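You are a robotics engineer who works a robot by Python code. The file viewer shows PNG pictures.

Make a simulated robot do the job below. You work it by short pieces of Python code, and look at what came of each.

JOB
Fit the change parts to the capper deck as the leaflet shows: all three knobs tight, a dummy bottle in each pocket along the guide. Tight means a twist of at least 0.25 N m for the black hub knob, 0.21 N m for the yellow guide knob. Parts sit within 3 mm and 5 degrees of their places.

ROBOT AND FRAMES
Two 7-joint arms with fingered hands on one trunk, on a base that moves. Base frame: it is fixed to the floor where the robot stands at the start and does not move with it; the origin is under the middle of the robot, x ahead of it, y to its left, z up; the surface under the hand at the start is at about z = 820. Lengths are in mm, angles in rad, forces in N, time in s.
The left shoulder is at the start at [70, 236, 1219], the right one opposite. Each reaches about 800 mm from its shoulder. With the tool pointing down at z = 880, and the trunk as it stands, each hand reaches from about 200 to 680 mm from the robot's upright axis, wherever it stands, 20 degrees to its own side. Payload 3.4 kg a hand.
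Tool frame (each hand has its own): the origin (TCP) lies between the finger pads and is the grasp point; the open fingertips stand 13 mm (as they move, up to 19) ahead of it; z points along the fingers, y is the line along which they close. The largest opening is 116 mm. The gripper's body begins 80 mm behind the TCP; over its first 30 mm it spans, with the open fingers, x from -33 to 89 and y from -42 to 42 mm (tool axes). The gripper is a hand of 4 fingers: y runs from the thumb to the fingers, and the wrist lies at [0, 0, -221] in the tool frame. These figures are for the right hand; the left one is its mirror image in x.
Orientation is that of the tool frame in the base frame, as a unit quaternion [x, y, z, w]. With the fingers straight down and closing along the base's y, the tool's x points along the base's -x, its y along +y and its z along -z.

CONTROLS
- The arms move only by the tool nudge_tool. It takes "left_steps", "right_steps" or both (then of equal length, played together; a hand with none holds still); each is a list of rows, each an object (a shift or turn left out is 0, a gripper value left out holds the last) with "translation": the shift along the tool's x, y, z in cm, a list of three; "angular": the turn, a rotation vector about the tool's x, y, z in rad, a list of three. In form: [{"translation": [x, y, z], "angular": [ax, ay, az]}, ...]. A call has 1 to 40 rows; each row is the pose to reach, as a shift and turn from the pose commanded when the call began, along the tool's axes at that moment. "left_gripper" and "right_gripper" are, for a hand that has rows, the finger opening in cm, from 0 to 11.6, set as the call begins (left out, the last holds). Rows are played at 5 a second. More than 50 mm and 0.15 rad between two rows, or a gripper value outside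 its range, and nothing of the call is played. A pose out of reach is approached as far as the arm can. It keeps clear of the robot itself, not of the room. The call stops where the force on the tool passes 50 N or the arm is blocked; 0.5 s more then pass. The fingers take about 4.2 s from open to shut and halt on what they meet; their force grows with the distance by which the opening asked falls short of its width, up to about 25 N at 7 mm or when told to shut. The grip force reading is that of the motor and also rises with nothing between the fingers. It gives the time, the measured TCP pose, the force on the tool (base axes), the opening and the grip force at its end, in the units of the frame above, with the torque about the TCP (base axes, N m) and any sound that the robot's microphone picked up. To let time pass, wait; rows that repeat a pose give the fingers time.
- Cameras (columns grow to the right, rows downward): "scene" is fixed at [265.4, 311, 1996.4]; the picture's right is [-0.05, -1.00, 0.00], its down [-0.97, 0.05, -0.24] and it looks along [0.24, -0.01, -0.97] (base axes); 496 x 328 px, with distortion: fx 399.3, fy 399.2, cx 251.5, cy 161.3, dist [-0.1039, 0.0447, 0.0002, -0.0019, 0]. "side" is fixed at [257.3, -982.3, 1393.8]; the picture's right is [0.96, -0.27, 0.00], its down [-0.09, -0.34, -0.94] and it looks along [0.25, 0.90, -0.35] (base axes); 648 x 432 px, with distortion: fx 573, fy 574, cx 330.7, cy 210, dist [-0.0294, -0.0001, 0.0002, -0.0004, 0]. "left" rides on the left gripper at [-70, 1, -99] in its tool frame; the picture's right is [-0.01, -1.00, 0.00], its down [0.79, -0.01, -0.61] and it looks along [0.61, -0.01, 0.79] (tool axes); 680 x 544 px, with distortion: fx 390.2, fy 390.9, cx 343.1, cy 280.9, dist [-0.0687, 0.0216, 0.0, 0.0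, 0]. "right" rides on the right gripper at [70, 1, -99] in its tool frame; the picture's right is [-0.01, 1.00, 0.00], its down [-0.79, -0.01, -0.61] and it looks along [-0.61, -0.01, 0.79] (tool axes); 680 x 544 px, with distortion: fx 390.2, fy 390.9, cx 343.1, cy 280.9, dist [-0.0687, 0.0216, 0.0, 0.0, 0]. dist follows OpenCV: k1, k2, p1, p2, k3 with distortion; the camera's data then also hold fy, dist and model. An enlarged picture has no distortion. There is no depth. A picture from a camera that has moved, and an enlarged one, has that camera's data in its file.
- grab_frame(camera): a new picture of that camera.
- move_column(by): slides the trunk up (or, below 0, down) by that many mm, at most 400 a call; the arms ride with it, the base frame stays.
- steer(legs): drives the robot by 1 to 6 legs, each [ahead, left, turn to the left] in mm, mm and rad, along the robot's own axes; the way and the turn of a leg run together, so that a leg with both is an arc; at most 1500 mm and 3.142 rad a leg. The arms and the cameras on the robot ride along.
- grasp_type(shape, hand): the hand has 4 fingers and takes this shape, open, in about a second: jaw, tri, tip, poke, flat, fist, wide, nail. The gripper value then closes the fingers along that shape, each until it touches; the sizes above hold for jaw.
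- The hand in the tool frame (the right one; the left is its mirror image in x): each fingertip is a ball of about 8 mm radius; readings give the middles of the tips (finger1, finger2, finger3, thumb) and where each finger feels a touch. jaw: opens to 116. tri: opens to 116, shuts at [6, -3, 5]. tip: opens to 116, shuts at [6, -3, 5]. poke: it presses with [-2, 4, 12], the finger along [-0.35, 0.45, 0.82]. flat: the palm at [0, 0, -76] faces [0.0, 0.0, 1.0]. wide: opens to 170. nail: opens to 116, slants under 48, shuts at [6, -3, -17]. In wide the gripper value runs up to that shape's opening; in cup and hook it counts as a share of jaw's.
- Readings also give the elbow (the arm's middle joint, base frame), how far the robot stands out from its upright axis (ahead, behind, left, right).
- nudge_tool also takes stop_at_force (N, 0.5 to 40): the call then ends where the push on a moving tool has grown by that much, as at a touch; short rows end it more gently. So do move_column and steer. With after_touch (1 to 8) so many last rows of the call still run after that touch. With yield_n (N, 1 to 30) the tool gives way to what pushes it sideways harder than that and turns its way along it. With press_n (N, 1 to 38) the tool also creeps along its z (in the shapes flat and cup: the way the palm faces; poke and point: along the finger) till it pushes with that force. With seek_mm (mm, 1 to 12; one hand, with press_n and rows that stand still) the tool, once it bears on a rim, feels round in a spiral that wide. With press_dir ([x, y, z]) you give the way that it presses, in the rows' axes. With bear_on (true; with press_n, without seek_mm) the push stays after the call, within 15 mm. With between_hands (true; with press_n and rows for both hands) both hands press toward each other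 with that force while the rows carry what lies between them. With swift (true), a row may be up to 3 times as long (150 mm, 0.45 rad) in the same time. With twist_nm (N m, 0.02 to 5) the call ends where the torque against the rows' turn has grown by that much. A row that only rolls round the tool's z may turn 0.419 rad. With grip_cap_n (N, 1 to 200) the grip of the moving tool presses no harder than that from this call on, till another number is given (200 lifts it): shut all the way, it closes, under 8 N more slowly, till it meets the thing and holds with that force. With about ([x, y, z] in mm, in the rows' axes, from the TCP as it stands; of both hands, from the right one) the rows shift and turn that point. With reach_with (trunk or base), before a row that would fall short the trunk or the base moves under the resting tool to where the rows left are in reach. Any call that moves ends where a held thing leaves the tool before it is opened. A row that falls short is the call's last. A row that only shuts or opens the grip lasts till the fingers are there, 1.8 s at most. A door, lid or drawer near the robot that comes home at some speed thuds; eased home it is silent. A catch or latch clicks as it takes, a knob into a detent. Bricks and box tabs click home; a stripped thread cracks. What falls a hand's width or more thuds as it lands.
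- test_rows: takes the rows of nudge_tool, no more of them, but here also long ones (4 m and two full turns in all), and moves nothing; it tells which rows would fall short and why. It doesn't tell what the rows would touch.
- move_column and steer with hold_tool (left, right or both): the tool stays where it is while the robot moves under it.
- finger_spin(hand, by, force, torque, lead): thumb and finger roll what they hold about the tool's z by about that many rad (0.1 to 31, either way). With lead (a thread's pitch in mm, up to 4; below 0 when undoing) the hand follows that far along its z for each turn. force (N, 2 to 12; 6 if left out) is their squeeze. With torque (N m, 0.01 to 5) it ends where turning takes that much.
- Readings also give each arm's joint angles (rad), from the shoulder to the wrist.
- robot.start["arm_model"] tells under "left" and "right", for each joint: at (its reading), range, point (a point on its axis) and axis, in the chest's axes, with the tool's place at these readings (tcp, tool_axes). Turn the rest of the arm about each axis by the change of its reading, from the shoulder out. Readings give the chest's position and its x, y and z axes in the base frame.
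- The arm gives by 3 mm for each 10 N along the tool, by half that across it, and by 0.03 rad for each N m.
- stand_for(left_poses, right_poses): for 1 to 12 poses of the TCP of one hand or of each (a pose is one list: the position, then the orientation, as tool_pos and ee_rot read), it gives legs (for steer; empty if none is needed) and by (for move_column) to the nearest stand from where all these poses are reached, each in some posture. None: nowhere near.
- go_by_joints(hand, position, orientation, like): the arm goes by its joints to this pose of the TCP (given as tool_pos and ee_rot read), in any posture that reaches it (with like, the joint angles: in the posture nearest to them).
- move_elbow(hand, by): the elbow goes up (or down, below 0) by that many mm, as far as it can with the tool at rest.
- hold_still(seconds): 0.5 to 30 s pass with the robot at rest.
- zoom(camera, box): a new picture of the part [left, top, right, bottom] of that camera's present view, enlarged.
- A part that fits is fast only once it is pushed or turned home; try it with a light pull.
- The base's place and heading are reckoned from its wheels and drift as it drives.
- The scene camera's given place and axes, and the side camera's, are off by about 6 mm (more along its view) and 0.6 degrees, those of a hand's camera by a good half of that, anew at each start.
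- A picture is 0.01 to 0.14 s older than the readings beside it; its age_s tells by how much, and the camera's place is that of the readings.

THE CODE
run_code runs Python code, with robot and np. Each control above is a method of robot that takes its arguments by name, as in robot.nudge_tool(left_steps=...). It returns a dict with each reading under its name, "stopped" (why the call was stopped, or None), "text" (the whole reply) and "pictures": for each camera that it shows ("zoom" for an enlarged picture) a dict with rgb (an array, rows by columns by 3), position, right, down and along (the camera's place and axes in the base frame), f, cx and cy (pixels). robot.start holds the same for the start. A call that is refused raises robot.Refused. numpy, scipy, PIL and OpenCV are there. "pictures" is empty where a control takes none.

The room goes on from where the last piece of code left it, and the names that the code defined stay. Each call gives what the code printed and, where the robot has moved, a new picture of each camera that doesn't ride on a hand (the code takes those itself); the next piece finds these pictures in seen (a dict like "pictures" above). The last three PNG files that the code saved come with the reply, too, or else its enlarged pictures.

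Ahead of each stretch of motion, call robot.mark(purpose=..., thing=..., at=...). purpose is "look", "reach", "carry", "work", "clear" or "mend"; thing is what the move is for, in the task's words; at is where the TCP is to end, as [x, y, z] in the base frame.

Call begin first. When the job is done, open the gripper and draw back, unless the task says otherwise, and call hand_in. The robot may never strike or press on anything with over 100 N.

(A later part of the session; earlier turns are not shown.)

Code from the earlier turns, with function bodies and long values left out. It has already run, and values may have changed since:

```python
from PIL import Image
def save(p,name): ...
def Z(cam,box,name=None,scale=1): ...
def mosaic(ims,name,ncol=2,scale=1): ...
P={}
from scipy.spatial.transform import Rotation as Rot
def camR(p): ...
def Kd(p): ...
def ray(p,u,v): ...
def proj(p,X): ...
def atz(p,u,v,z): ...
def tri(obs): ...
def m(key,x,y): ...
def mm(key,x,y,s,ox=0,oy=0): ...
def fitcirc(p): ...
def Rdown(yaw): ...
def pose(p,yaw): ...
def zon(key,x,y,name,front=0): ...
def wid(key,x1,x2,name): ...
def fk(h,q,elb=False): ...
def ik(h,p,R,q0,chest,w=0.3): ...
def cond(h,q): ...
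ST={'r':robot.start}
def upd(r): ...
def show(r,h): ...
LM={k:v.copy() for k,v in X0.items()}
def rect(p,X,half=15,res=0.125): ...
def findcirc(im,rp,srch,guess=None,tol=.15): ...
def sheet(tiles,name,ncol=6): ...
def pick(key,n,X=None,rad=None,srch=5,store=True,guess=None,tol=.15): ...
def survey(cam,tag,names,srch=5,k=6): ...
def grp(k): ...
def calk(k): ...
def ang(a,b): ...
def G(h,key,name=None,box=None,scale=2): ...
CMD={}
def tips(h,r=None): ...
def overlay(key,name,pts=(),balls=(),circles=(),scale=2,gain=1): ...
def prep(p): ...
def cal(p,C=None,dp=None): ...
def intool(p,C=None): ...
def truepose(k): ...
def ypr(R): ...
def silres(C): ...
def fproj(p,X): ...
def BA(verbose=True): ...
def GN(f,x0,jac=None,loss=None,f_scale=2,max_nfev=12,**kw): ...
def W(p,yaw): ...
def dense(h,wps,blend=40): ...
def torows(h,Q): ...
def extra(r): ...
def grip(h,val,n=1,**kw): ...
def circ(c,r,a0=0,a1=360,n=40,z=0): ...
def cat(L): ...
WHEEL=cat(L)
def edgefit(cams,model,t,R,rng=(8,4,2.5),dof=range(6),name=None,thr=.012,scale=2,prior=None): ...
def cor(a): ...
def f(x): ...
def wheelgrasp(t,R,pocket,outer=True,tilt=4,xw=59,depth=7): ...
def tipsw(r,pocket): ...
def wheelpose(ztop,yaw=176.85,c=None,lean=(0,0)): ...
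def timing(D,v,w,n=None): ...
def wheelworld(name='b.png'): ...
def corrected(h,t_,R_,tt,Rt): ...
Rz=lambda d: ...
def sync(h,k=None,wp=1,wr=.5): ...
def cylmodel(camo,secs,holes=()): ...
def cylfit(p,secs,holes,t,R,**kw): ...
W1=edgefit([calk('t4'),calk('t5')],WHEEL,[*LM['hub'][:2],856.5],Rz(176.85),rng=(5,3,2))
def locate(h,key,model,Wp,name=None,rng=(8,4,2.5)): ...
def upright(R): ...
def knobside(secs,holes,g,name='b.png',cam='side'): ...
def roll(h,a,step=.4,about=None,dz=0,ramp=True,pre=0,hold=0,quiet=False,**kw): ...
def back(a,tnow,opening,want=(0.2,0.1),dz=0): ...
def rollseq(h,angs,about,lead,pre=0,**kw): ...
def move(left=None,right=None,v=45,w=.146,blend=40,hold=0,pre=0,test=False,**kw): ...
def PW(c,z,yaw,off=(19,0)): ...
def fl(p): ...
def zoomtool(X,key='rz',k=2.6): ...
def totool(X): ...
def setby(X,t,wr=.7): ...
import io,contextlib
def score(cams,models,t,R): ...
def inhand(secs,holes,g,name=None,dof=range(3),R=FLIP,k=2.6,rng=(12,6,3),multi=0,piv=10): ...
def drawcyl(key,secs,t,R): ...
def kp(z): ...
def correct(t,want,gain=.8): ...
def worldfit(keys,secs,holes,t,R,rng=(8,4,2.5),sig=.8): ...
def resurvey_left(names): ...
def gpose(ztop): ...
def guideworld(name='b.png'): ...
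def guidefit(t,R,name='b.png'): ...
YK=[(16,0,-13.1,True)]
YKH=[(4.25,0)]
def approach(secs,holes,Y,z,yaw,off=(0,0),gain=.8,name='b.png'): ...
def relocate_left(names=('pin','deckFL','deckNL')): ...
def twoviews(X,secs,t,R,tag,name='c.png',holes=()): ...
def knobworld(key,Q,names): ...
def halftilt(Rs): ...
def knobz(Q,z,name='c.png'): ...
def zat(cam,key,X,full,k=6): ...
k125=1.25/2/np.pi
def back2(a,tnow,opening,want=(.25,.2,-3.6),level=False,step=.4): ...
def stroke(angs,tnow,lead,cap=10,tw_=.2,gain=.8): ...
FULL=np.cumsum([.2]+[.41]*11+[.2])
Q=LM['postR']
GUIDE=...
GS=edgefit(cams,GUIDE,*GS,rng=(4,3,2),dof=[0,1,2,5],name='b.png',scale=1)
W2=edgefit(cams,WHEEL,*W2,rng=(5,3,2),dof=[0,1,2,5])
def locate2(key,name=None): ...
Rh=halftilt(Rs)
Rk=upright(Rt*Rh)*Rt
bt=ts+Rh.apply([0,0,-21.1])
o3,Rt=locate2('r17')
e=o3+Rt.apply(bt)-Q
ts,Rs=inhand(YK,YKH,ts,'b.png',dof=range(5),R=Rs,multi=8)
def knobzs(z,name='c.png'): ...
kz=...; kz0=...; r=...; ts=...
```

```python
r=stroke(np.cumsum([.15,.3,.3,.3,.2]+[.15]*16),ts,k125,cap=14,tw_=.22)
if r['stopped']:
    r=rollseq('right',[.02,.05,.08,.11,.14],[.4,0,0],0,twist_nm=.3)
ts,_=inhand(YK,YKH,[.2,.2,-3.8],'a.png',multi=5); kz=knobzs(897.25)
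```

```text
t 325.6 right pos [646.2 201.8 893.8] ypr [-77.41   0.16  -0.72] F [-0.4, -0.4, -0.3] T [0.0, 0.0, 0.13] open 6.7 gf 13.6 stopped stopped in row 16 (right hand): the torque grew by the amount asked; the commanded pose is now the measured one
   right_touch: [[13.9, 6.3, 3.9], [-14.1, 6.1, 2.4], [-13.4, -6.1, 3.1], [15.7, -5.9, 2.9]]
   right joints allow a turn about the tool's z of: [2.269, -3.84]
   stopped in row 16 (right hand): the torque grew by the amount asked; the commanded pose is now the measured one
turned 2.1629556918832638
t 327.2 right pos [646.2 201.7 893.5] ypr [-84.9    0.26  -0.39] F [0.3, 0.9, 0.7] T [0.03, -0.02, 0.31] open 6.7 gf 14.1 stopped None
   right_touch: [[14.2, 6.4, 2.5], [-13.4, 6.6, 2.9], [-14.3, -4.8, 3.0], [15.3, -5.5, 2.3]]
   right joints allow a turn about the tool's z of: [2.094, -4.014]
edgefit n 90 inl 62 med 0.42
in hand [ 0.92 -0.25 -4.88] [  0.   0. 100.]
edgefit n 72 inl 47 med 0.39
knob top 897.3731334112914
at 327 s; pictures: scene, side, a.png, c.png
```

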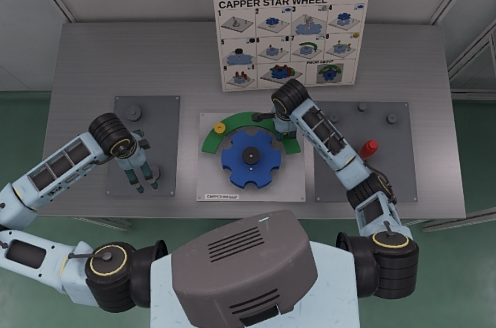

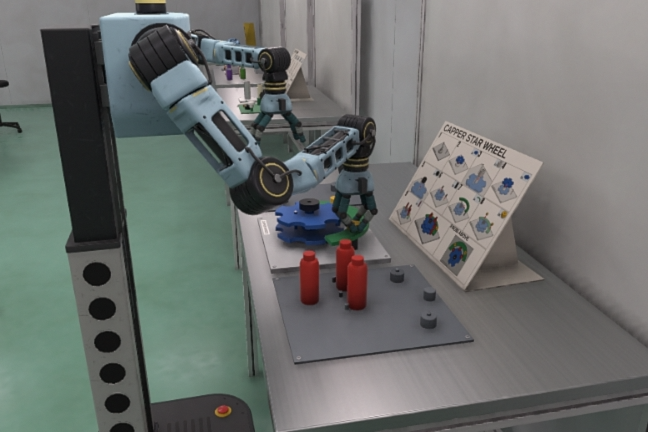

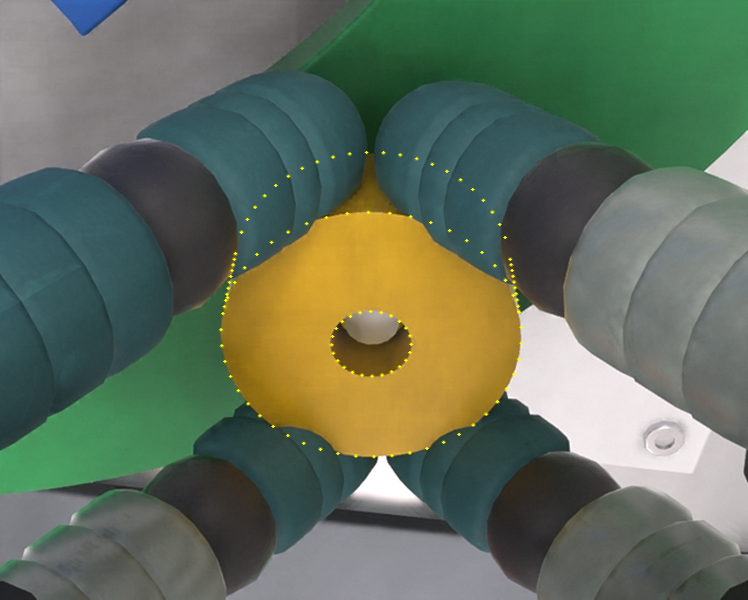

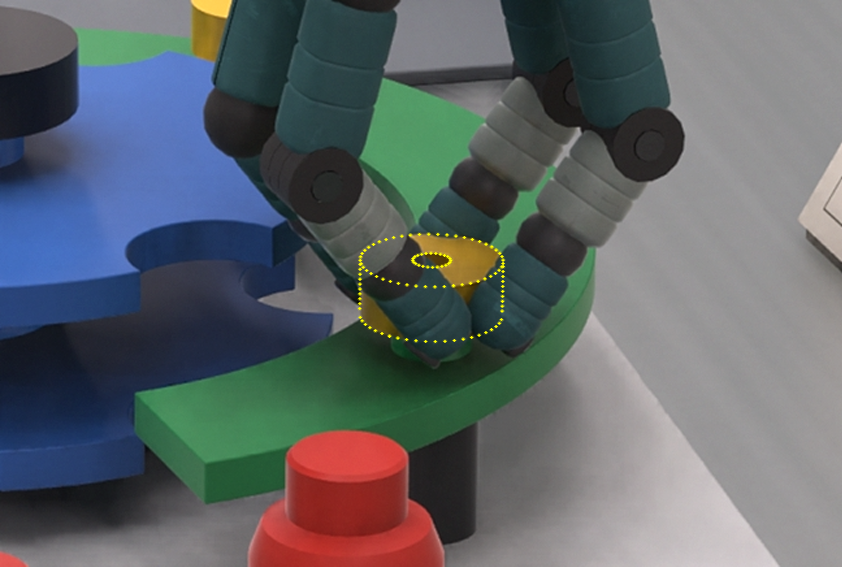

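```python
r=rollseq('right',[.02,.04,.06],[.5,0,0],0,twist_nm=.2)
assert r['right_wrist_torque'][2]>.27
ts,_=inhand(YK,YKH,ts,None,multi=5); setby([*Q[:2],897.25],ts,.9); p,R=CMD['right']; Y=LM['b1'].copy()
robot.mark(purpose='reach',thing='dummy bottle',at=[float(Y[0]),float(Y[1]),906.6])
r=move(right=[(np.r_[p[:2],925],R),W([p[0],p[1],966],-70),W([Y[0],Y[1],966],-20),W([Y[0],Y[1],952],-20)],pre=1,right_gripper=2.2,blend=25); print(r['right_joint angles'],r['right_elbow'])
BT=[(12,-1,-12,False),(19,-20,-101,False)]; BTH=[(11,0)]
G('right','r18','a.png',scale=1.2)
ts,_=inhand(BT,BTH,totool(Y),'b.png',multi=6,k=2)
zat('side','t4',LM['b3']-[0,0,50],P['t0'],6); t,_=cylfit(calk('t4'),BT,BTH,LM['b3'],Rot.identity(),dof=[0,2],rng=(4,3,2),name='c.png',scale=2); print(t,LM['b3'])
```

```text
t 328.2 right pos [646.2 201.8 893.4] ypr [-88.22   0.09  -0.57] F [0.1, -0.6, 0.4] T [-0.02, 0.02, 0.33] open 6.7 gf 14.1 stopped None
   right_touch: [[13.9, 6.1, 2.7], [-13.7, 5.8, 2.8], [-13.8, -4.4, 2.8], [15.8, -6.5, 3.0]]
   right joints allow a turn about the tool's z of: [2.094, -4.014]
edgefit n 89 inl 58 med 0.47
in hand [ 0.84 -0.3  -4.9 ] [  0.   0. 100.]
t 332.7 right pos [572.1  31.3 952.4] ypr [-20.87   0.38   0.16] F [0.2, 0.5, 0.7] T [0.0, -0.02, 0.01] open 22.4 gf 0.0 stopped None
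   right joints allow a turn about the tool's z of: [3.665, -2.618]
[0.579, 1.141, -0.836, 2.098, 1.164, -1.574, -0.405] [341.0, -167.8, 1183.5]
edgefit n 93 inl 56 med 0.55
in hand [-2.4   0.34 23.33] [  0.   0. 100.]
edgefit n 93 inl 50 med 0.72
[490.84  -3.18 929.84] [490.68  -3.18 929.22]
at 333 s; pictures: scene, side, a.png, b.png, c.png
```

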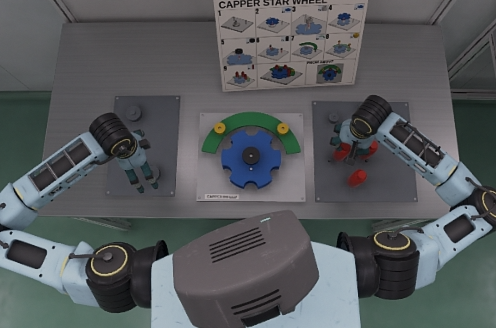

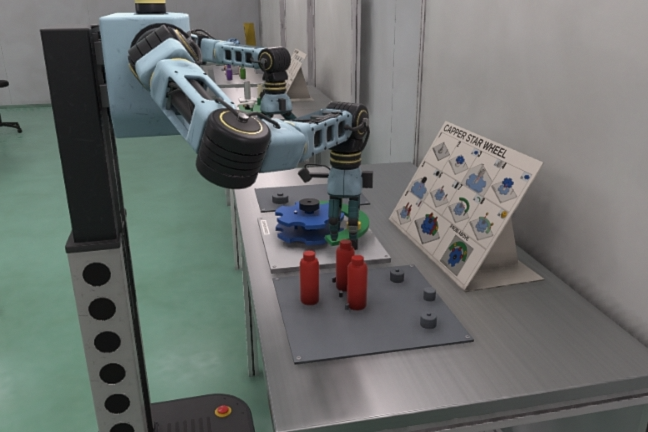

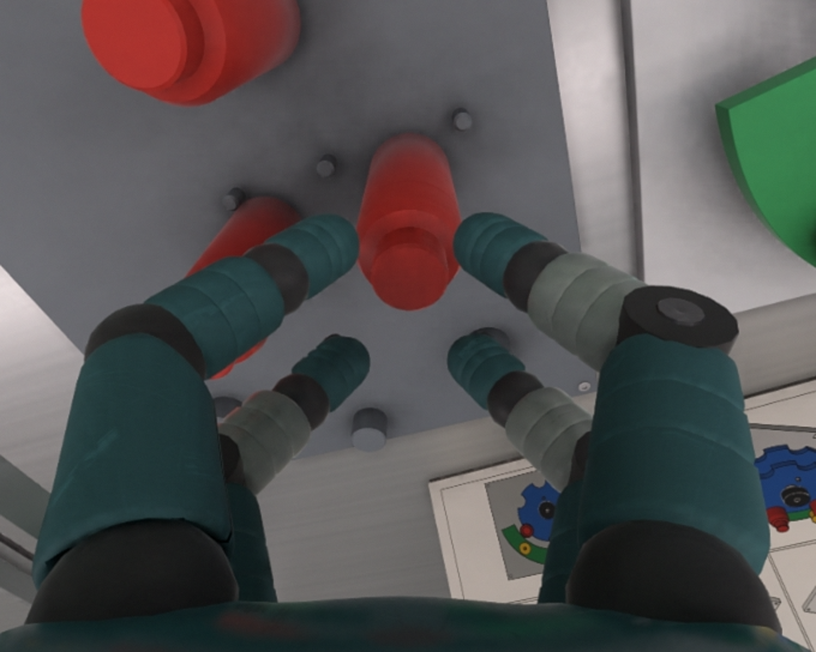

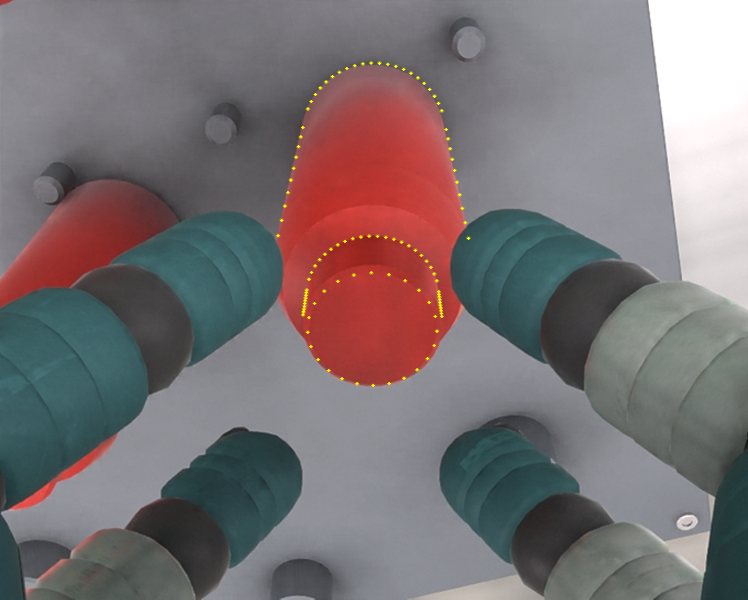

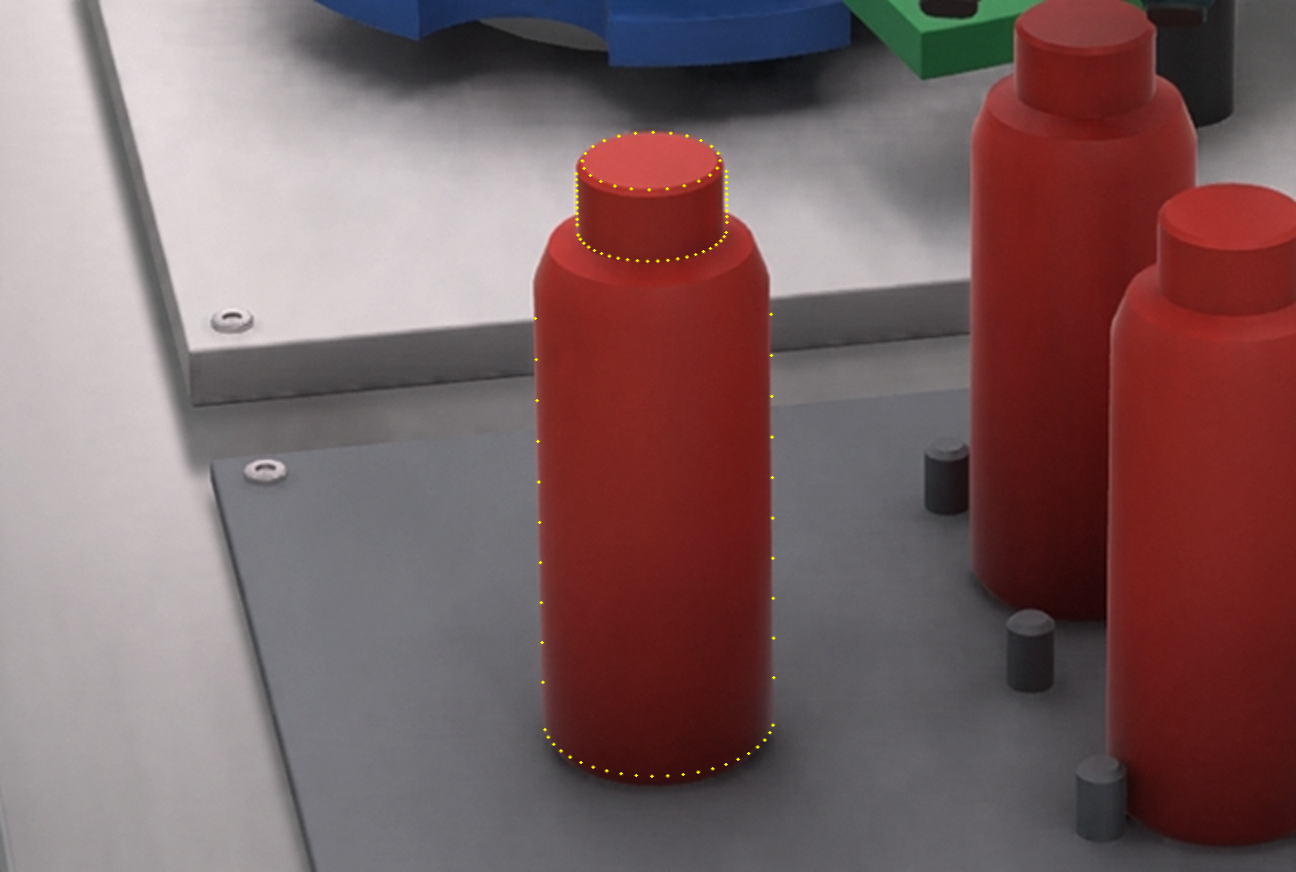

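```python
BT=[(11.8,-1,-12.4,False),(18.9,-20,-102,False)]; BTH=[(10.9,0)]
def takebottle(Y,ts,yaw):
    Y=np.r_[Y[:2],929.7]; p,R=CMD['right']; err=R.apply(ts-R.inv().apply(Y-p)); print('err',err); assert np.linalg.norm(err)<7
    Rm=Rot.from_quat(ST['r']['right_ee_rot']); CMD['right']=(p-.85*err,Rot.concatenate([R,Rm,Rm]).mean())
    r=move(right=[PW(Y,p[2]-12,yaw,(.2,0)),PW(Y,905.5,yaw,(.2,0))],v=14,blend=5,right_gripper=3.6)
    t,_=inhand(BT,BTH,[0,0,-24],None,multi=6,k=1.7); assert np.linalg.norm(t[:2])<2.5
    p,R=CMD['right']; d=.8*(t-[.2,0,0]); d[2]=0
    r=move(right=[(p+R.apply(d),R)],hold=5,right_gripper=.6,grip_cap_n=12)
    t,Q_=inhand(BT,BTH,[0.2,0,t[2]-.4],'b.png',multi=8,k=1.7,dof=range(5),piv=28)
    CMD['right']=(Y-R.apply(t),R); return t,Q_
ts,Rs=takebottle(LM['b1'],ts,-20)
G('side','t4',box=[272,185,380,257]); G('scene','t5',box=[192,106,322,191])
W1b=edgefit([calk('t4')],(WHEEL[0][64:],WHEEL[1][64:]),*W1,rng=(4,3,2),dof=[0,1,5],name='a.png',scale=1.5); print(W1b[0],W1b[1].as_euler('ZYX',degrees=True))
W2=edgefit([calk('t4'),calk('t5')],WHEEL,*W2,rng=(4,3,2),dof=[0,1,2,5]); GS=edgefit([calk('t4'),calk('t5')],GUIDE,*GS,rng=(4,3,2),dof=[0,1,2,5])
PK={}
for n,a in [('L',240),('M',180),('R',120)]:
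    u=W2[0]+W2[1].apply(cor(a)); l=W1b[0]+W1b[1].apply(cor(a)); PK[n]=(u+l)/2; print(n,u,l,np.linalg.norm((PK[n]-GS[0])[:2]))
```

```text
err [ 2.37 -0.5  -1.03]
t 334.3 right pos [574.2  33.2 906.1] ypr [-20.39  -0.07   0.25] F [0.3, -0.5, 0.6] T [0.01, 0.0, 0.03] open 36.4 gf 0.1 stopped None
   right joints allow a turn about the tool's z of: [4.014, -2.618]
edgefit n 76 inl 53 med 0.34
in hand [  0.12  -0.38 -23.8 ] [  0.   0. 100.]
t 336.0 right pos [573.3  32.4 904.2] ypr [-20.39  -0.07   0.25] F [0.6, -0.2, -0.1] T [0.02, 0.01, 0.02] open 19.8 gf 12.0 stopped None
   left_mean force: [0.06, -0.07, 0.27]
   right_mean force: [0.06, -0.04, 0.0]
   right_touch: [[14.4, 11.8, 3.4], [-13.8, 11.5, 4.7], [-14.2, -12.4, 4.5], [15.8, -12.8, 4.1]]
   right joints allow a turn about the tool's z of: [4.014, -2.618]
edgefit n 91 inl 64 med 0.22
in hand [  0.63  -0.25 -25.78] [ -0.05  -0.3  100.  ]
edgefit n 117 inl 81 med 0.42
[562.64 297.96 856.49] [176.74  -0.08   0.05]
edgefit n 356 inl 269 med 0.27
edgefit n 223 inl 181 med 0.21
L [609.78 368.89 896.25] [609.25 369.04 856.37] 84.79985277069325
M [647.4  292.67 896.25] [647.5  293.14 856.37] 85.36867321294208
R [600.21 221.98 896.25] [600.89 222.06 856.49] 85.5687273549023
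at 336 s; pictures: scene, side, b.png, a.png
```

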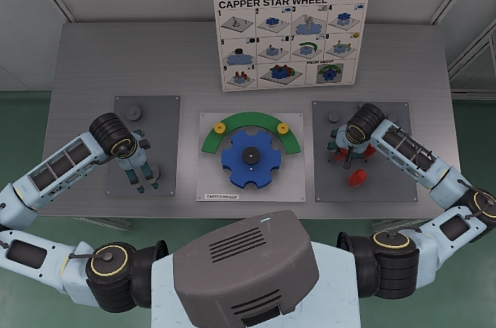

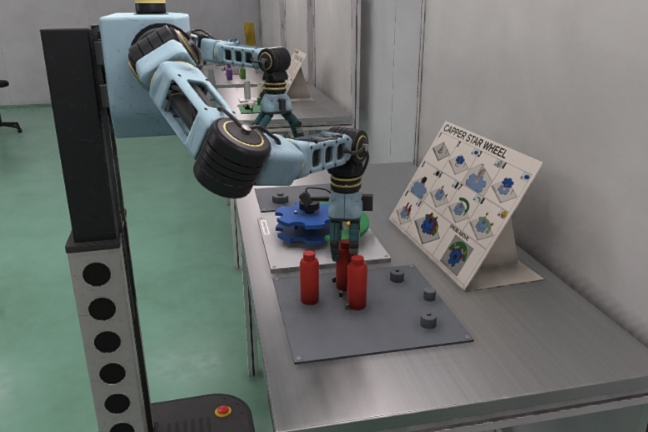

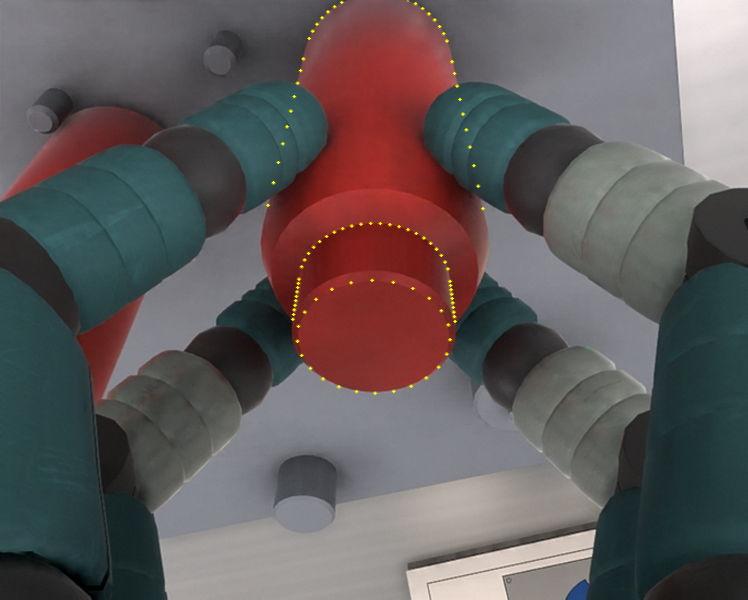

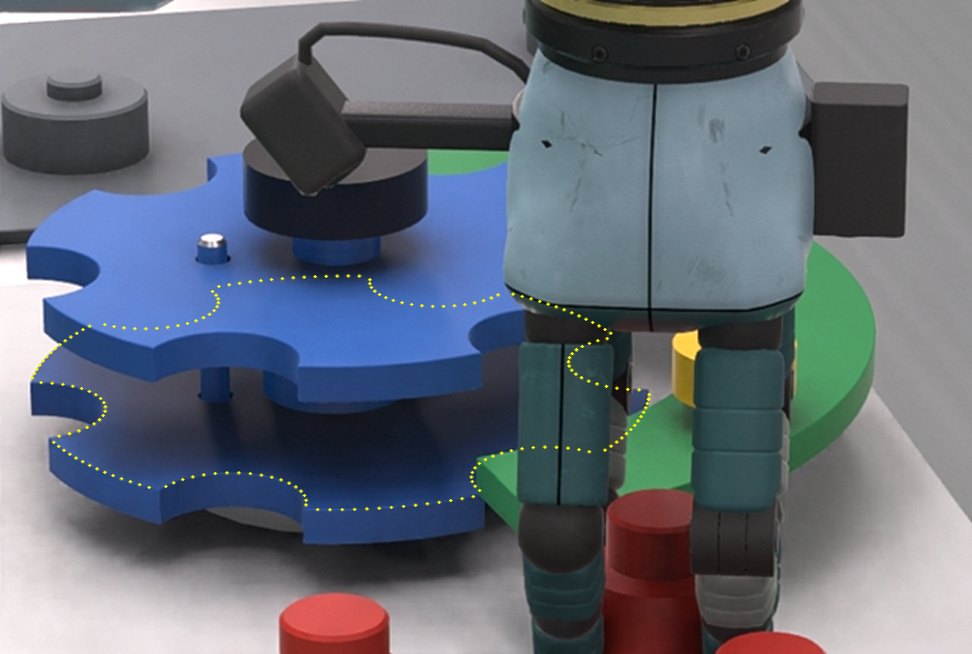

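```python
def bottlehand(ts,Rs,name=None):
    G('right','rz',box=[160,70,520,358]); p=intool(P['rz']); best=None; rs=np.random.RandomState(1)
    for i in range(8):
        Q_=Rot.from_rotvec(rs.randn(3)*[.012,.012,0]*(i>0)); g=np.array(ts)+[0,0,29]+Q_.apply([0,0,-29])+rs.randn(3)*.4*(i>0)
        with contextlib.redirect_stdout(io.StringIO()): t,Q_=cylfit(p,BT,BTH,g,Q_*Rs,rng=(8,5,3),dof=range(5),thr=.005)
        s=score([p],[cylmodel(Q_.inv().apply(p['position']-t),BT,BTH)],t,Q_)
        if best is None or s>best[0]: best=(s,t,Q_)
    t,Q_=cylfit(p,BT,BTH,best[1],best[2],rng=(3,2),dof=range(5),thr=.005,name=name,scale=1.1); print('in hand',t,Q_.apply([0,0,-100])); return t,Q_
def hoverbottle(n,yaw):
    global ts,Rs,Q
    Q=PK[n]; p,R=CMD['right']; bt=ts+Rs.apply([0,0,-103.8])
    robot.mark(purpose='carry',thing='dummy bottle',at=[float(Q[0]),float(Q[1]),911])
    r=move(right=[(np.r_[p[:2],1028],R),PW(Q,1022,yaw,bt),PW(Q,903+bt[2],yaw,bt)],v=34,blend=18)
    assert not r['stopped']
    return measurebottle()
def measurebottle():
    global ts,Rs
    ts,Rs=bottlehand(ts,Rs,'b.png'); G('right','r19'); o,Rt=locate2('r19','a.png')
    print('bottom',o+Rt.apply(ts+Rs.apply([0,0,-103.8]))-Q*[1,1,0],'axis',(Rt*Rs).apply([0,0,100]))
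    zat('side','t4',o-[0,0,45],P['t0'],6); im=drawcyl('t4',BT,o+Rt.apply(ts),Rt*Rs); Image.fromarray(im).save('c.png'); return o,Rt
o,Rt=hoverbottle('L',45)
```

```text
t 340.9 right pos [607.6 369.5 981.5] ypr [45.03 -0.12 -0.3 ] F [0.9, -0.1, -0.7] T [0.0, -0.01, 0.03] open 20.4 gf 11.6 stopped None
   right_touch: [[14.5, 11.2, 3.3], [-14.7, 11.3, 3.5], [-14.4, -13.4, 4.1], [13.6, -13.6, 2.8]]
   right joints allow a turn about the tool's z of: [4.363, -1.92]
edgefit n 98 inl 75 med 0.18
in hand [  0.39   0.04 -25.92] [ 0.41 -1.21 99.99]
edgefit n 188 inl 162 med 0.31
bottom [ -0.32  -0.14 903.21] axis [-0.9   1.19 99.99]
at 341 s; pictures: scene, side, b.png, a.png, c.png
```

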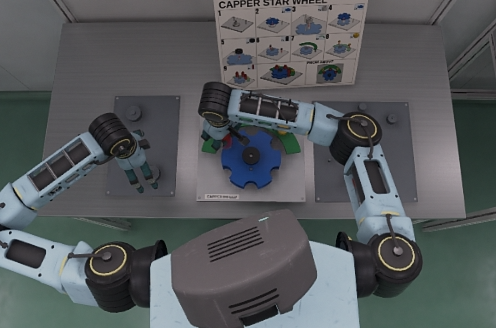

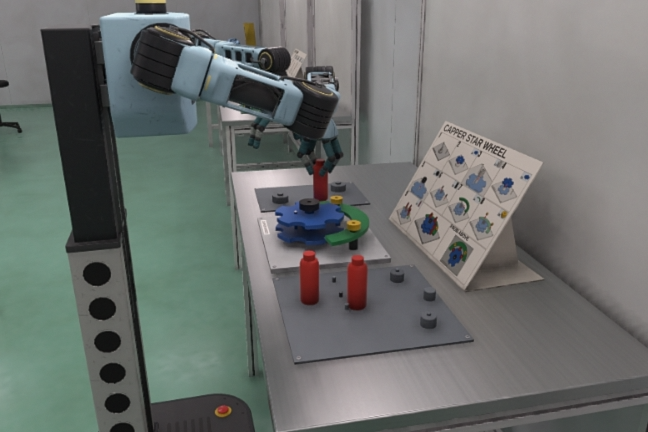

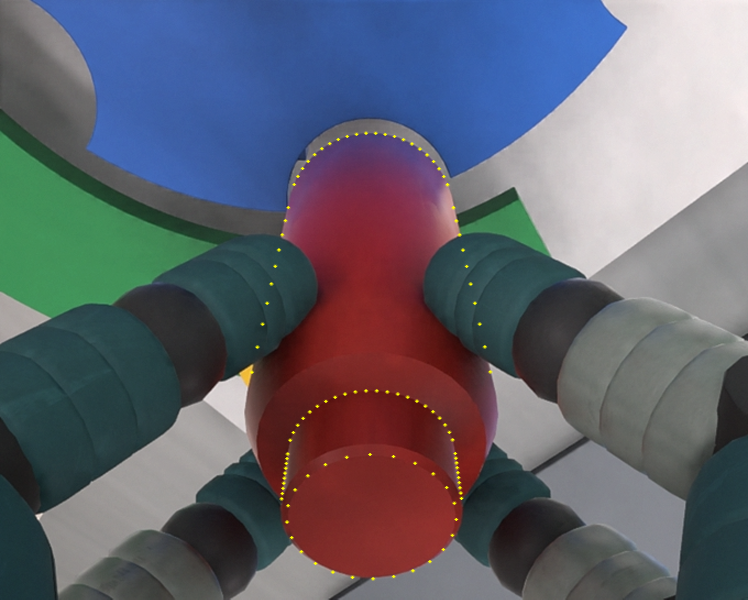

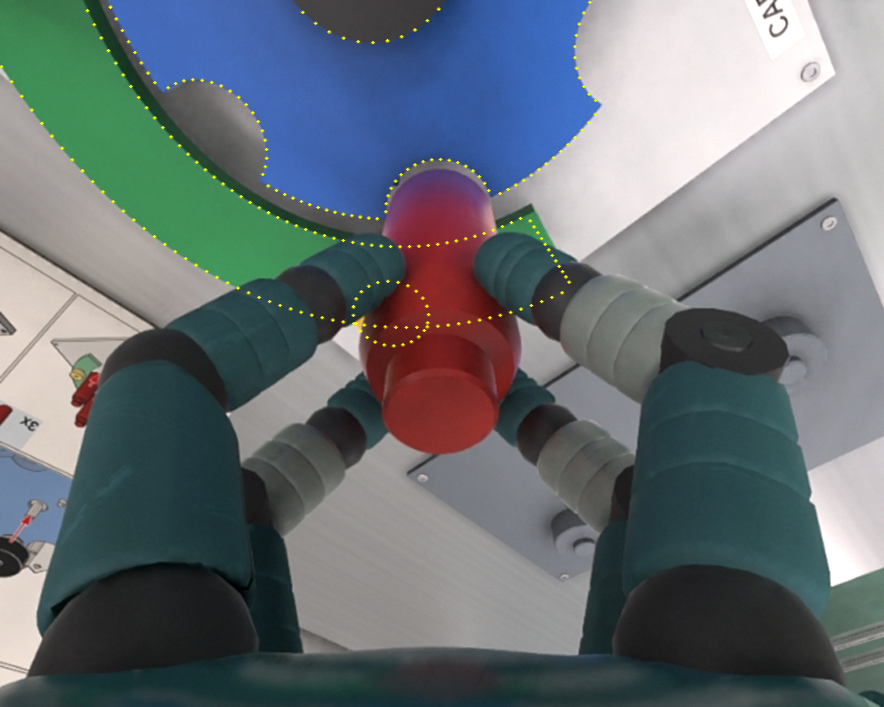

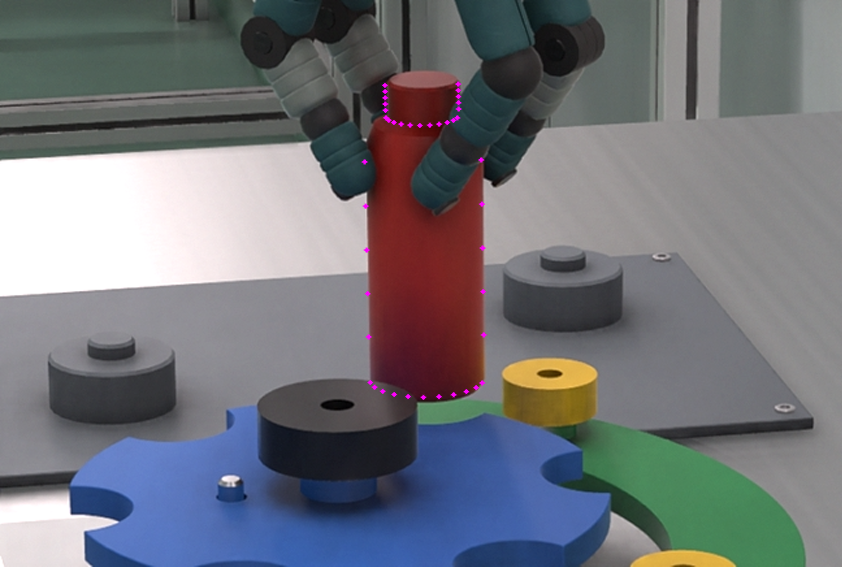

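```python
def lowerbottle(o,Rt):
    global Rk,bt,ts,Rs
    p,R=CMD['right']; bt=ts+Rs.apply([0,0,-103.8]); CMD['right']=(o,Rt)
    Rk=Rot.from_rotvec(.7*upright(Rt*Rs).as_rotvec())*Rt; e=(o+Rt.apply(bt)-Q)*[1,1,0]
    w=lambda z:(np.r_[Q[:2],z]+.1*e-Rk.apply(bt),Rk)
    r=move(right=[w(900),w(831.5)],v=5,blend=1,stop_at_force=4)
    ts,Rs=bottlehand(ts,Rs,None); G('right','r19'); o,Rt=locate2('r19','a.png'); print('top',o+Rt.apply(ts)-Q*[1,1,0]); return o,Rt
o,Rt=lowerbottle(o,Rt)
```

```text
t 345.0 right pos [610.1 370.6 911.7] ypr [45.03 -0.01  0.62] F [0.0, 0.1, -0.5] T [-0.04, 0.01, 0.01] open 20.6 gf 12.2 stopped None
   right_touch: [[14.1, 12.1, 3.5], [-13.8, 11.8, 4.1], [-13.6, -12.8, 3.9], [14.5, -13.6, 3.4]]
   right joints allow a turn about the tool's z of: [4.363, -1.92]
edgefit n 87 inl 68 med 0.28
in hand [  0.1   -0.05 -25.68] [ 2.08 -0.63 99.98]
edgefit n 137 inl 101 med 0.49
top [  0.59   1.12 936.73]
at 345 s; pictures: scene, side, a.png
```

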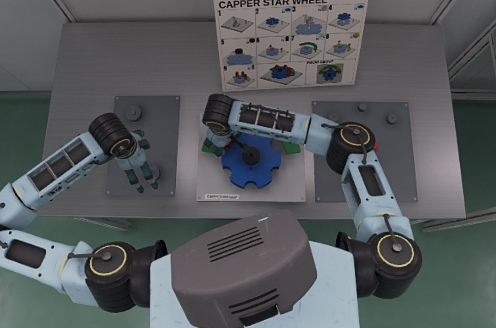

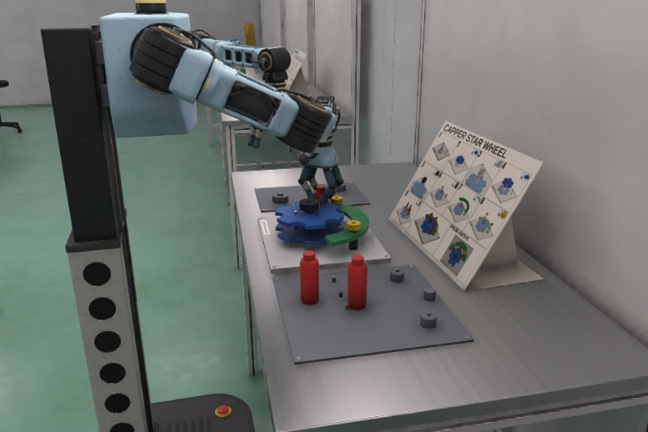

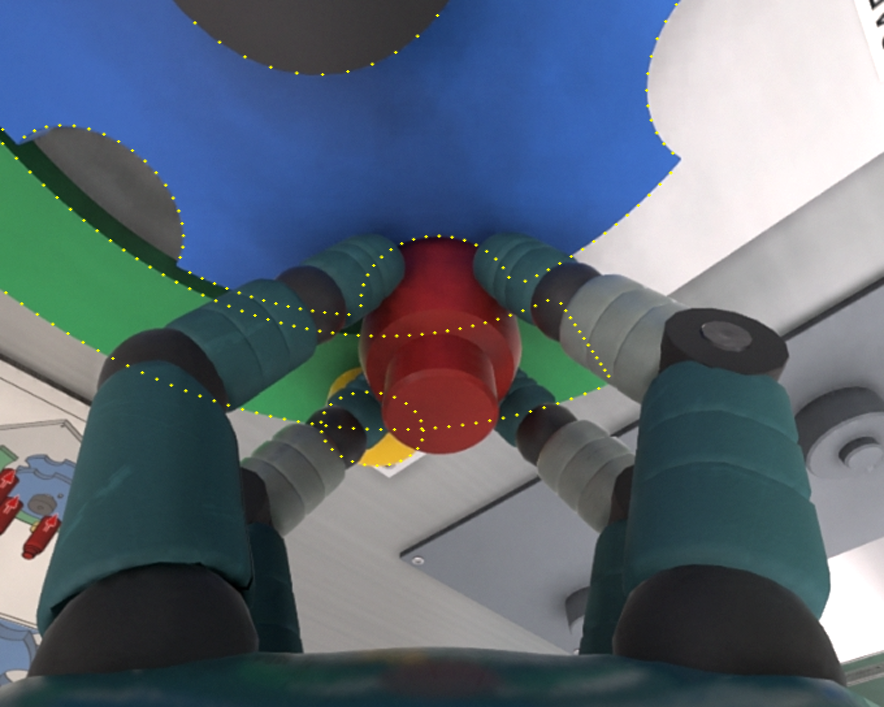

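```python
def nextbottle(name,yaw,o,Rt):
    global ts,Rs
    p,R=CMD['right']; Rm=Rot.concatenate([R,Rt,Rt]).mean(); CMD['right']=((o+p)/2,Rm); p,R=CMD['right']; Y=np.r_[LM[name][:2],929.7]
    robot.mark(purpose='reach',thing='dummy bottle',at=[float(Y[0]),float(Y[1]),905.5])
    r=move(right=[(np.r_[p[:2],975],R),W([Y[0],Y[1],968],yaw),W([Y[0],Y[1],952],yaw)],pre=1,right_gripper=3.6,blend=20)
    assert not r['stopped']
    t,_=inhand(BT,BTH,totool(Y),None,multi=6,k=2); ts,Rs=takebottle(Y,t,yaw)
nextbottle('b2',0,o,Rt)
o,Rt=hoverbottle('M',-3.5)
```

```text
t 349.8 right pos [573.8 -48.2 953.8] ypr [ 0.   -0.11 -0.11] F [-0.2, -0.2, 0.3] T [0.01, 0.02, 0.0] open 36.7 gf 0.0 stopped None
   right joints allow a turn about the tool's z of: [3.84, -1.92]
edgefit n 101 inl 78 med 0.44
in hand [ 0.14  1.66 23.1 ] [  0.   0. 100.]
err [-0.14  1.66 -0.8 ]
t 351.4 right pos [574.4 -44.6 904.2] ypr [ 0.    0.   -0.11] F [0.0, -0.3, -0.4] T [-0.02, 0.01, -0.04] open 36.7 gf 0.1 stopped None
   right joints allow a turn about the tool's z of: [3.84, -1.92]
edgefit n 91 inl 68 med 0.35
in hand [  0.67  -1.2  -24.52] [  0.   0. 100.]
t 352.6 right pos [574.5 -46.6 904.7] ypr [-0.11 -0.11 -0.11] F [-0.3, 0.4, 0.0] T [0.02, 0.0, 0.02] open 20.5 gf 8.6 stopped None
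   left_mean force: [0.25, -0.05, 0.1]
   right_mean force: [0.2, 0.28, 0.16]
   right_touch: [[13.8, 12.2, 3.0], [-15.1, 11.6, 3.8], [-14.5, -13.0, 3.0], [14.1, -13.1, 4.2]]
   right joints allow a turn about the tool's z of: [3.84, -1.92]
edgefit n 89 inl 69 med 0.22
in hand [  0.07   0.21 -26.86] [  0.45  -0.87 100.  ]
t 357.7 right pos [647.7 292.8 983.2] ypr [-3.32 -0.22  0.24] F [0.5, -0.6, -0.7] T [0.02, 0.04, -0.01] open 19.8 gf 11.5 stopped None
   right_touch: [[14.2, 11.0, 4.1], [-14.9, 12.7, 2.4], [-14.9, -12.6, 4.7], [14.7, -11.3, 3.4]]
   right joints allow a turn about the tool's z of: [3.491, -2.618]
edgefit n 99 inl 74 med 0.17
in hand [ -0.03   0.21 -27.12] [ 0.54 -1.13 99.99]
edgefit n 229 inl 205 med 0.3
bottom [ -0.06  -0.26 906.2 ] axis [  0.31   0.72 100.  ]
at 358 s; pictures: scene, side, b.png, a.png, c.png
```

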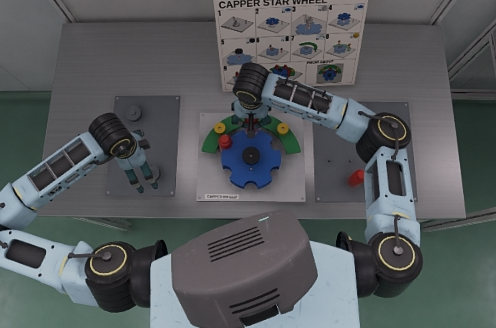

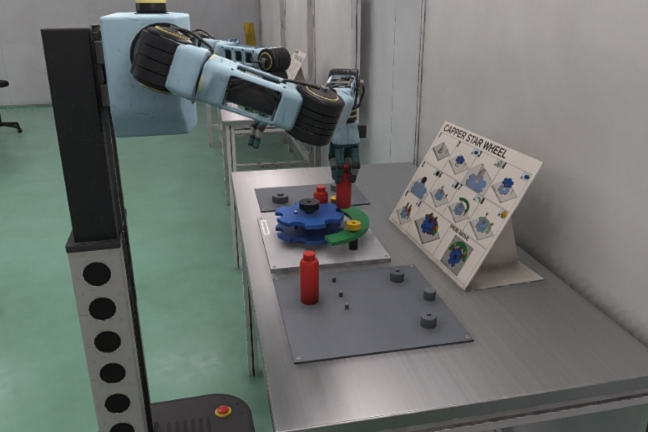

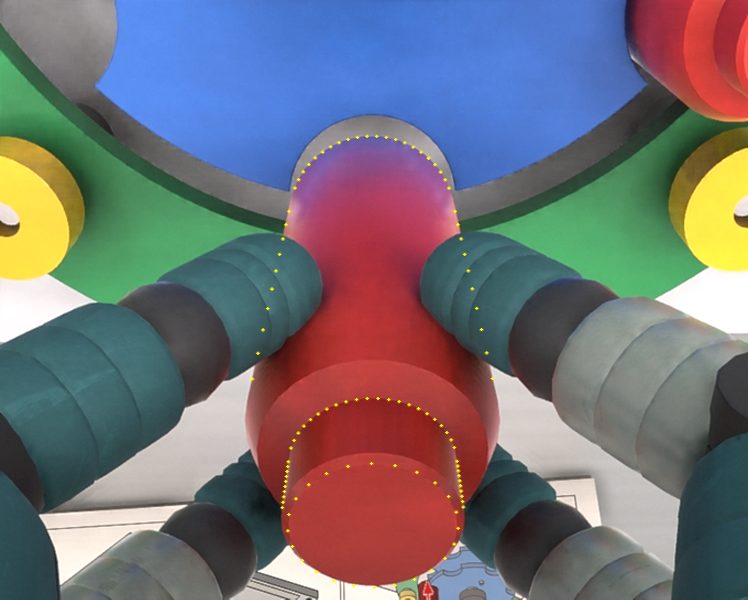

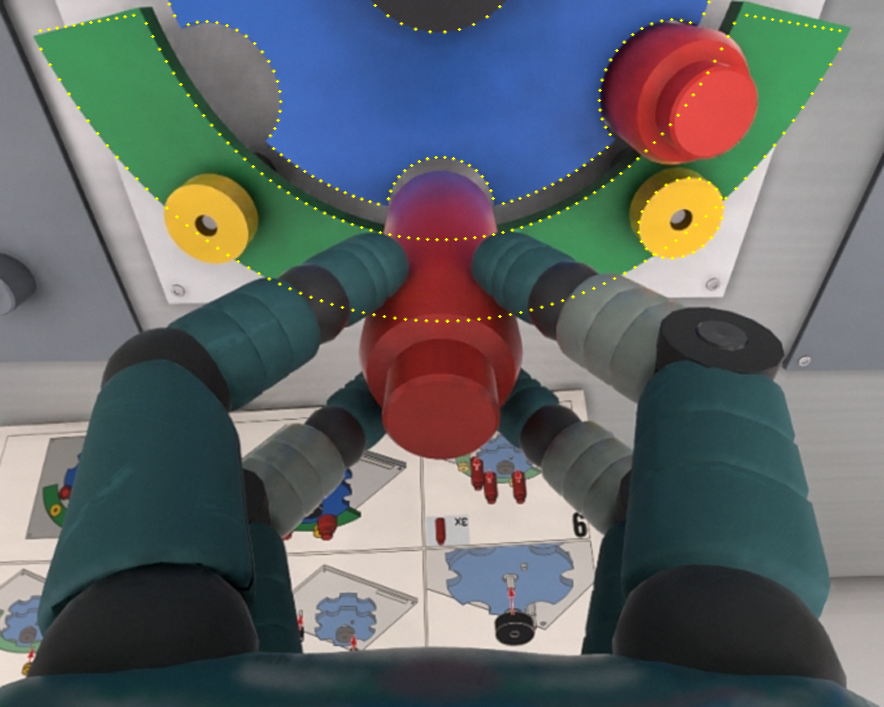

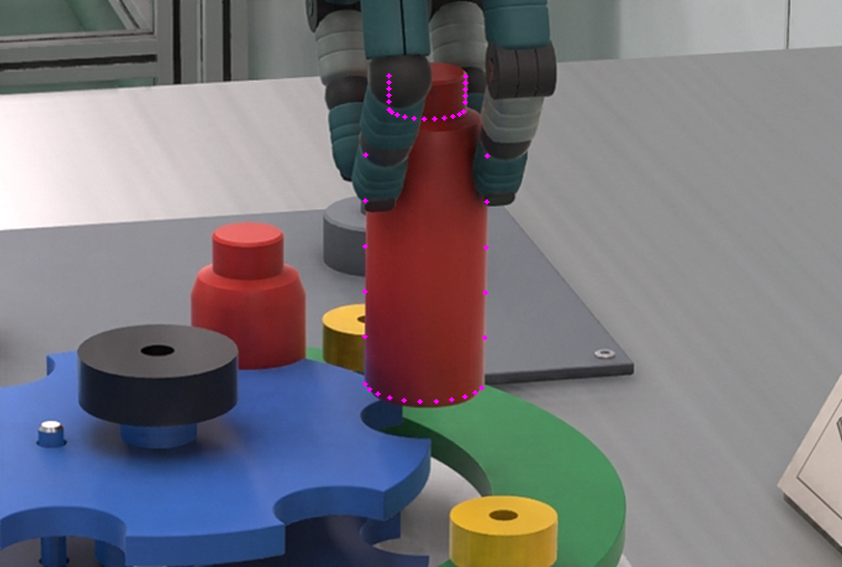

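```python
o,Rt=lowerbottle(o,Rt)
```

```text
t 361.6 right pos [647.1 292.  909.7] ypr [-3.32 -0.22  0.24] F [0.4, 0.1, 2.6] T [0.02, -0.03, -0.02] open 20.1 gf 12.0 stopped None
   right_touch: [[13.4, 11.3, 3.8], [-16.0, 12.2, 3.3], [-15.4, -13.0, 3.8], [13.7, -11.6, 2.7]]
   right joints allow a turn about the tool's z of: [3.84, -2.618]
edgefit n 90 inl 71 med 0.36
in hand [ -0.25  -0.03 -26.82] [ 1.82 -0.88 99.98]
edgefit n 169 inl 126 med 0.46
top [ -0.07  -0.15 936.42]
at 362 s; pictures: scene, side, a.png
```

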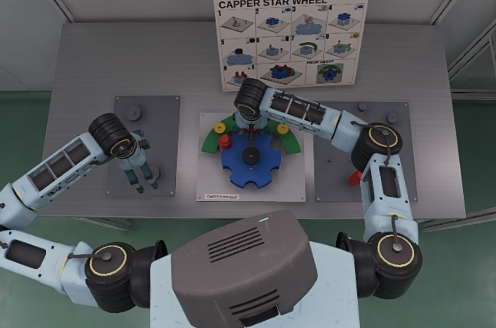

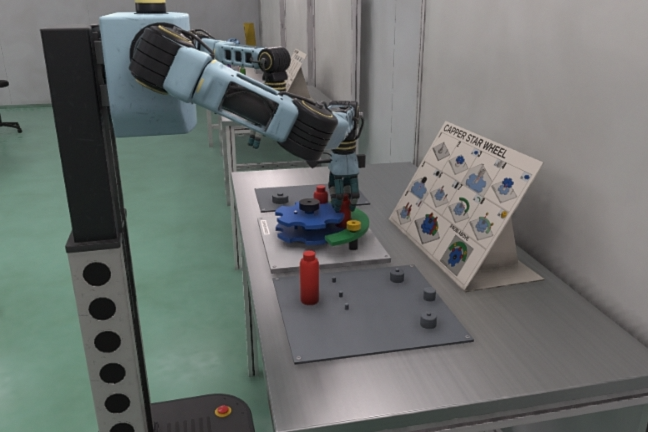

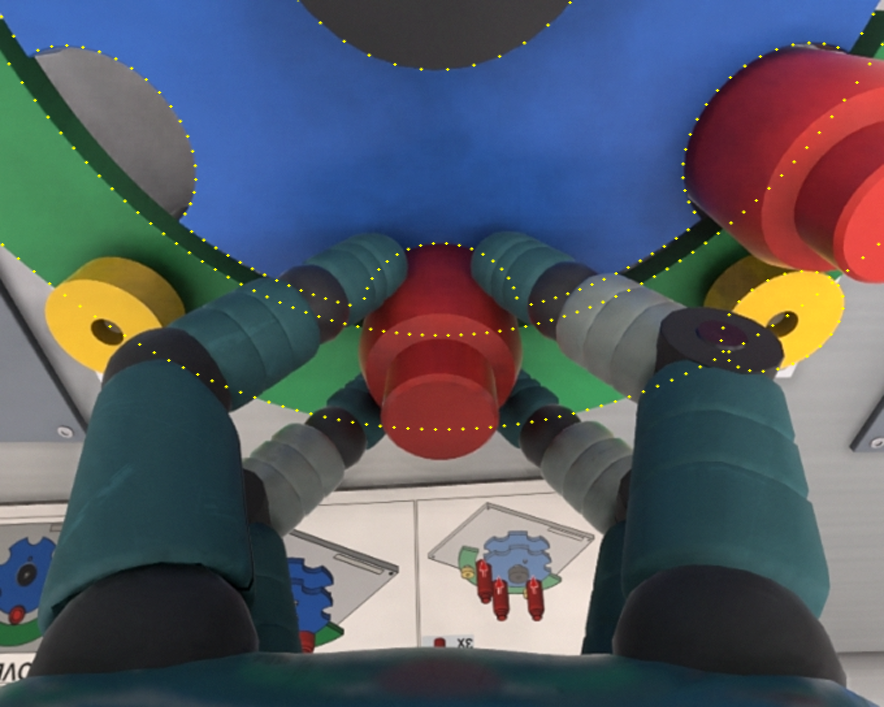

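```python
nextbottle('b3',-40,o,Rt)
print(ts,Rs.as_rotvec(),CMD['right'])
```

```text
t 366.6 right pos [489.7  -2.2 951.2] ypr [-40.24   0.25   0.03] F [0.7, 0.6, -0.4] T [0.0, -0.03, -0.05] open 36.1 gf 0.1 stopped None
   right joints allow a turn about the tool's z of: [2.967, -2.967]
edgefit n 99 inl 47 med 0.89
in hand [-0.41 -0.14 21.15] [  0.   0. 100.]
err [ 0.22 -0.37  1.15]
t 368.1 right pos [489.6  -2.9 905.7] ypr [-40.24   0.25   0.03] F [0.1, -0.8, 0.9] T [0.02, -0.01, -0.01] open 36.1 gf 0.2 stopped None
   right joints allow a turn about the tool's z of: [2.967, -2.967]
edgefit n 85 inl 61 med 0.41
in hand [  0.16   0.59 -24.44] [  0.   0. 100.]
t 370.0 right pos [490.5  -3.4 905.7] ypr [-40.24   0.19   0.18] F [0.1, 0.4, -0.6] T [0.03, -0.03, 0.02] open 18.7 gf 7.8 stopped None
   left_mean force: [-0.18, 0.19, 0.07]
   right_mean force: [0.0, -0.12, -0.03]
   right_touch: [[15.6, 12.2, 4.6], [-13.4, 12.4, 4.6], [-15.0, -11.6, 4.2], [14.7, -11.0, 4.0]]
   right joints allow a turn about the tool's z of: [2.967, -2.967]
edgefit n 89 inl 65 med 0.24
in hand [  0.48   0.94 -25.76] [-0.55 -1.7  99.98]
[  0.48   0.94 -25.76] [-0.    3.14  0.03] (array([490.44,  -4.21, 903.94]), Rotation.from_matrix(array([[-0.77,  0.64,  0.  ],
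                            [ 0.64,  0.77,  0.  ],
                            [ 0.  ,  0.  , -1.  ]])))
at 370 s; pictures: scene, side, b.png
```

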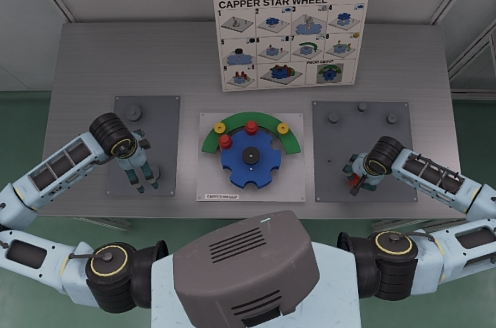

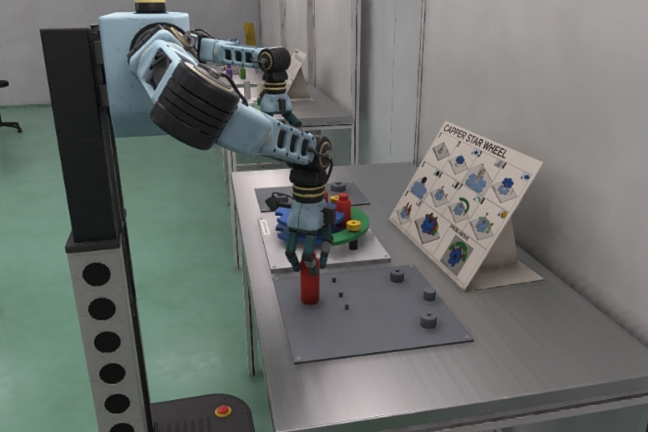

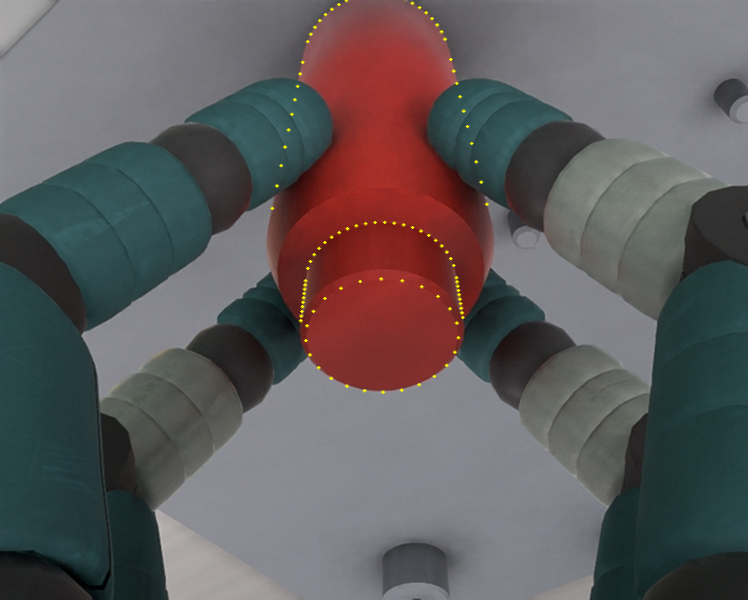

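```python
o,Rt=hoverbottle('R',-58)
```

```text
t 374.1 right pos [600.1 224.6 983.2] ypr [-58.25  -0.16  -0.04] F [0.2, 0.1, -2.1] T [0.01, 0.0, 0.02] open 18.3 gf 12.1 stopped None
   right_touch: [[15.0, 12.3, 4.2], [-14.7, 11.9, 3.9], [-14.2, -12.4, 4.0], [14.7, -10.7, 3.9]]
   right joints allow a turn about the tool's z of: [2.443, -3.665]
edgefit n 100 inl 70 med 0.24
in hand [  0.27   0.5  -25.88] [ -0.14  -0.58 100.  ]
edgefit n 163 inl 146 med 0.29
bottom [  0.91   2.51 905.6 ] axis [  0.3    0.57 100.  ]
at 374 s; pictures: scene, side, b.png, a.png, c.png
```

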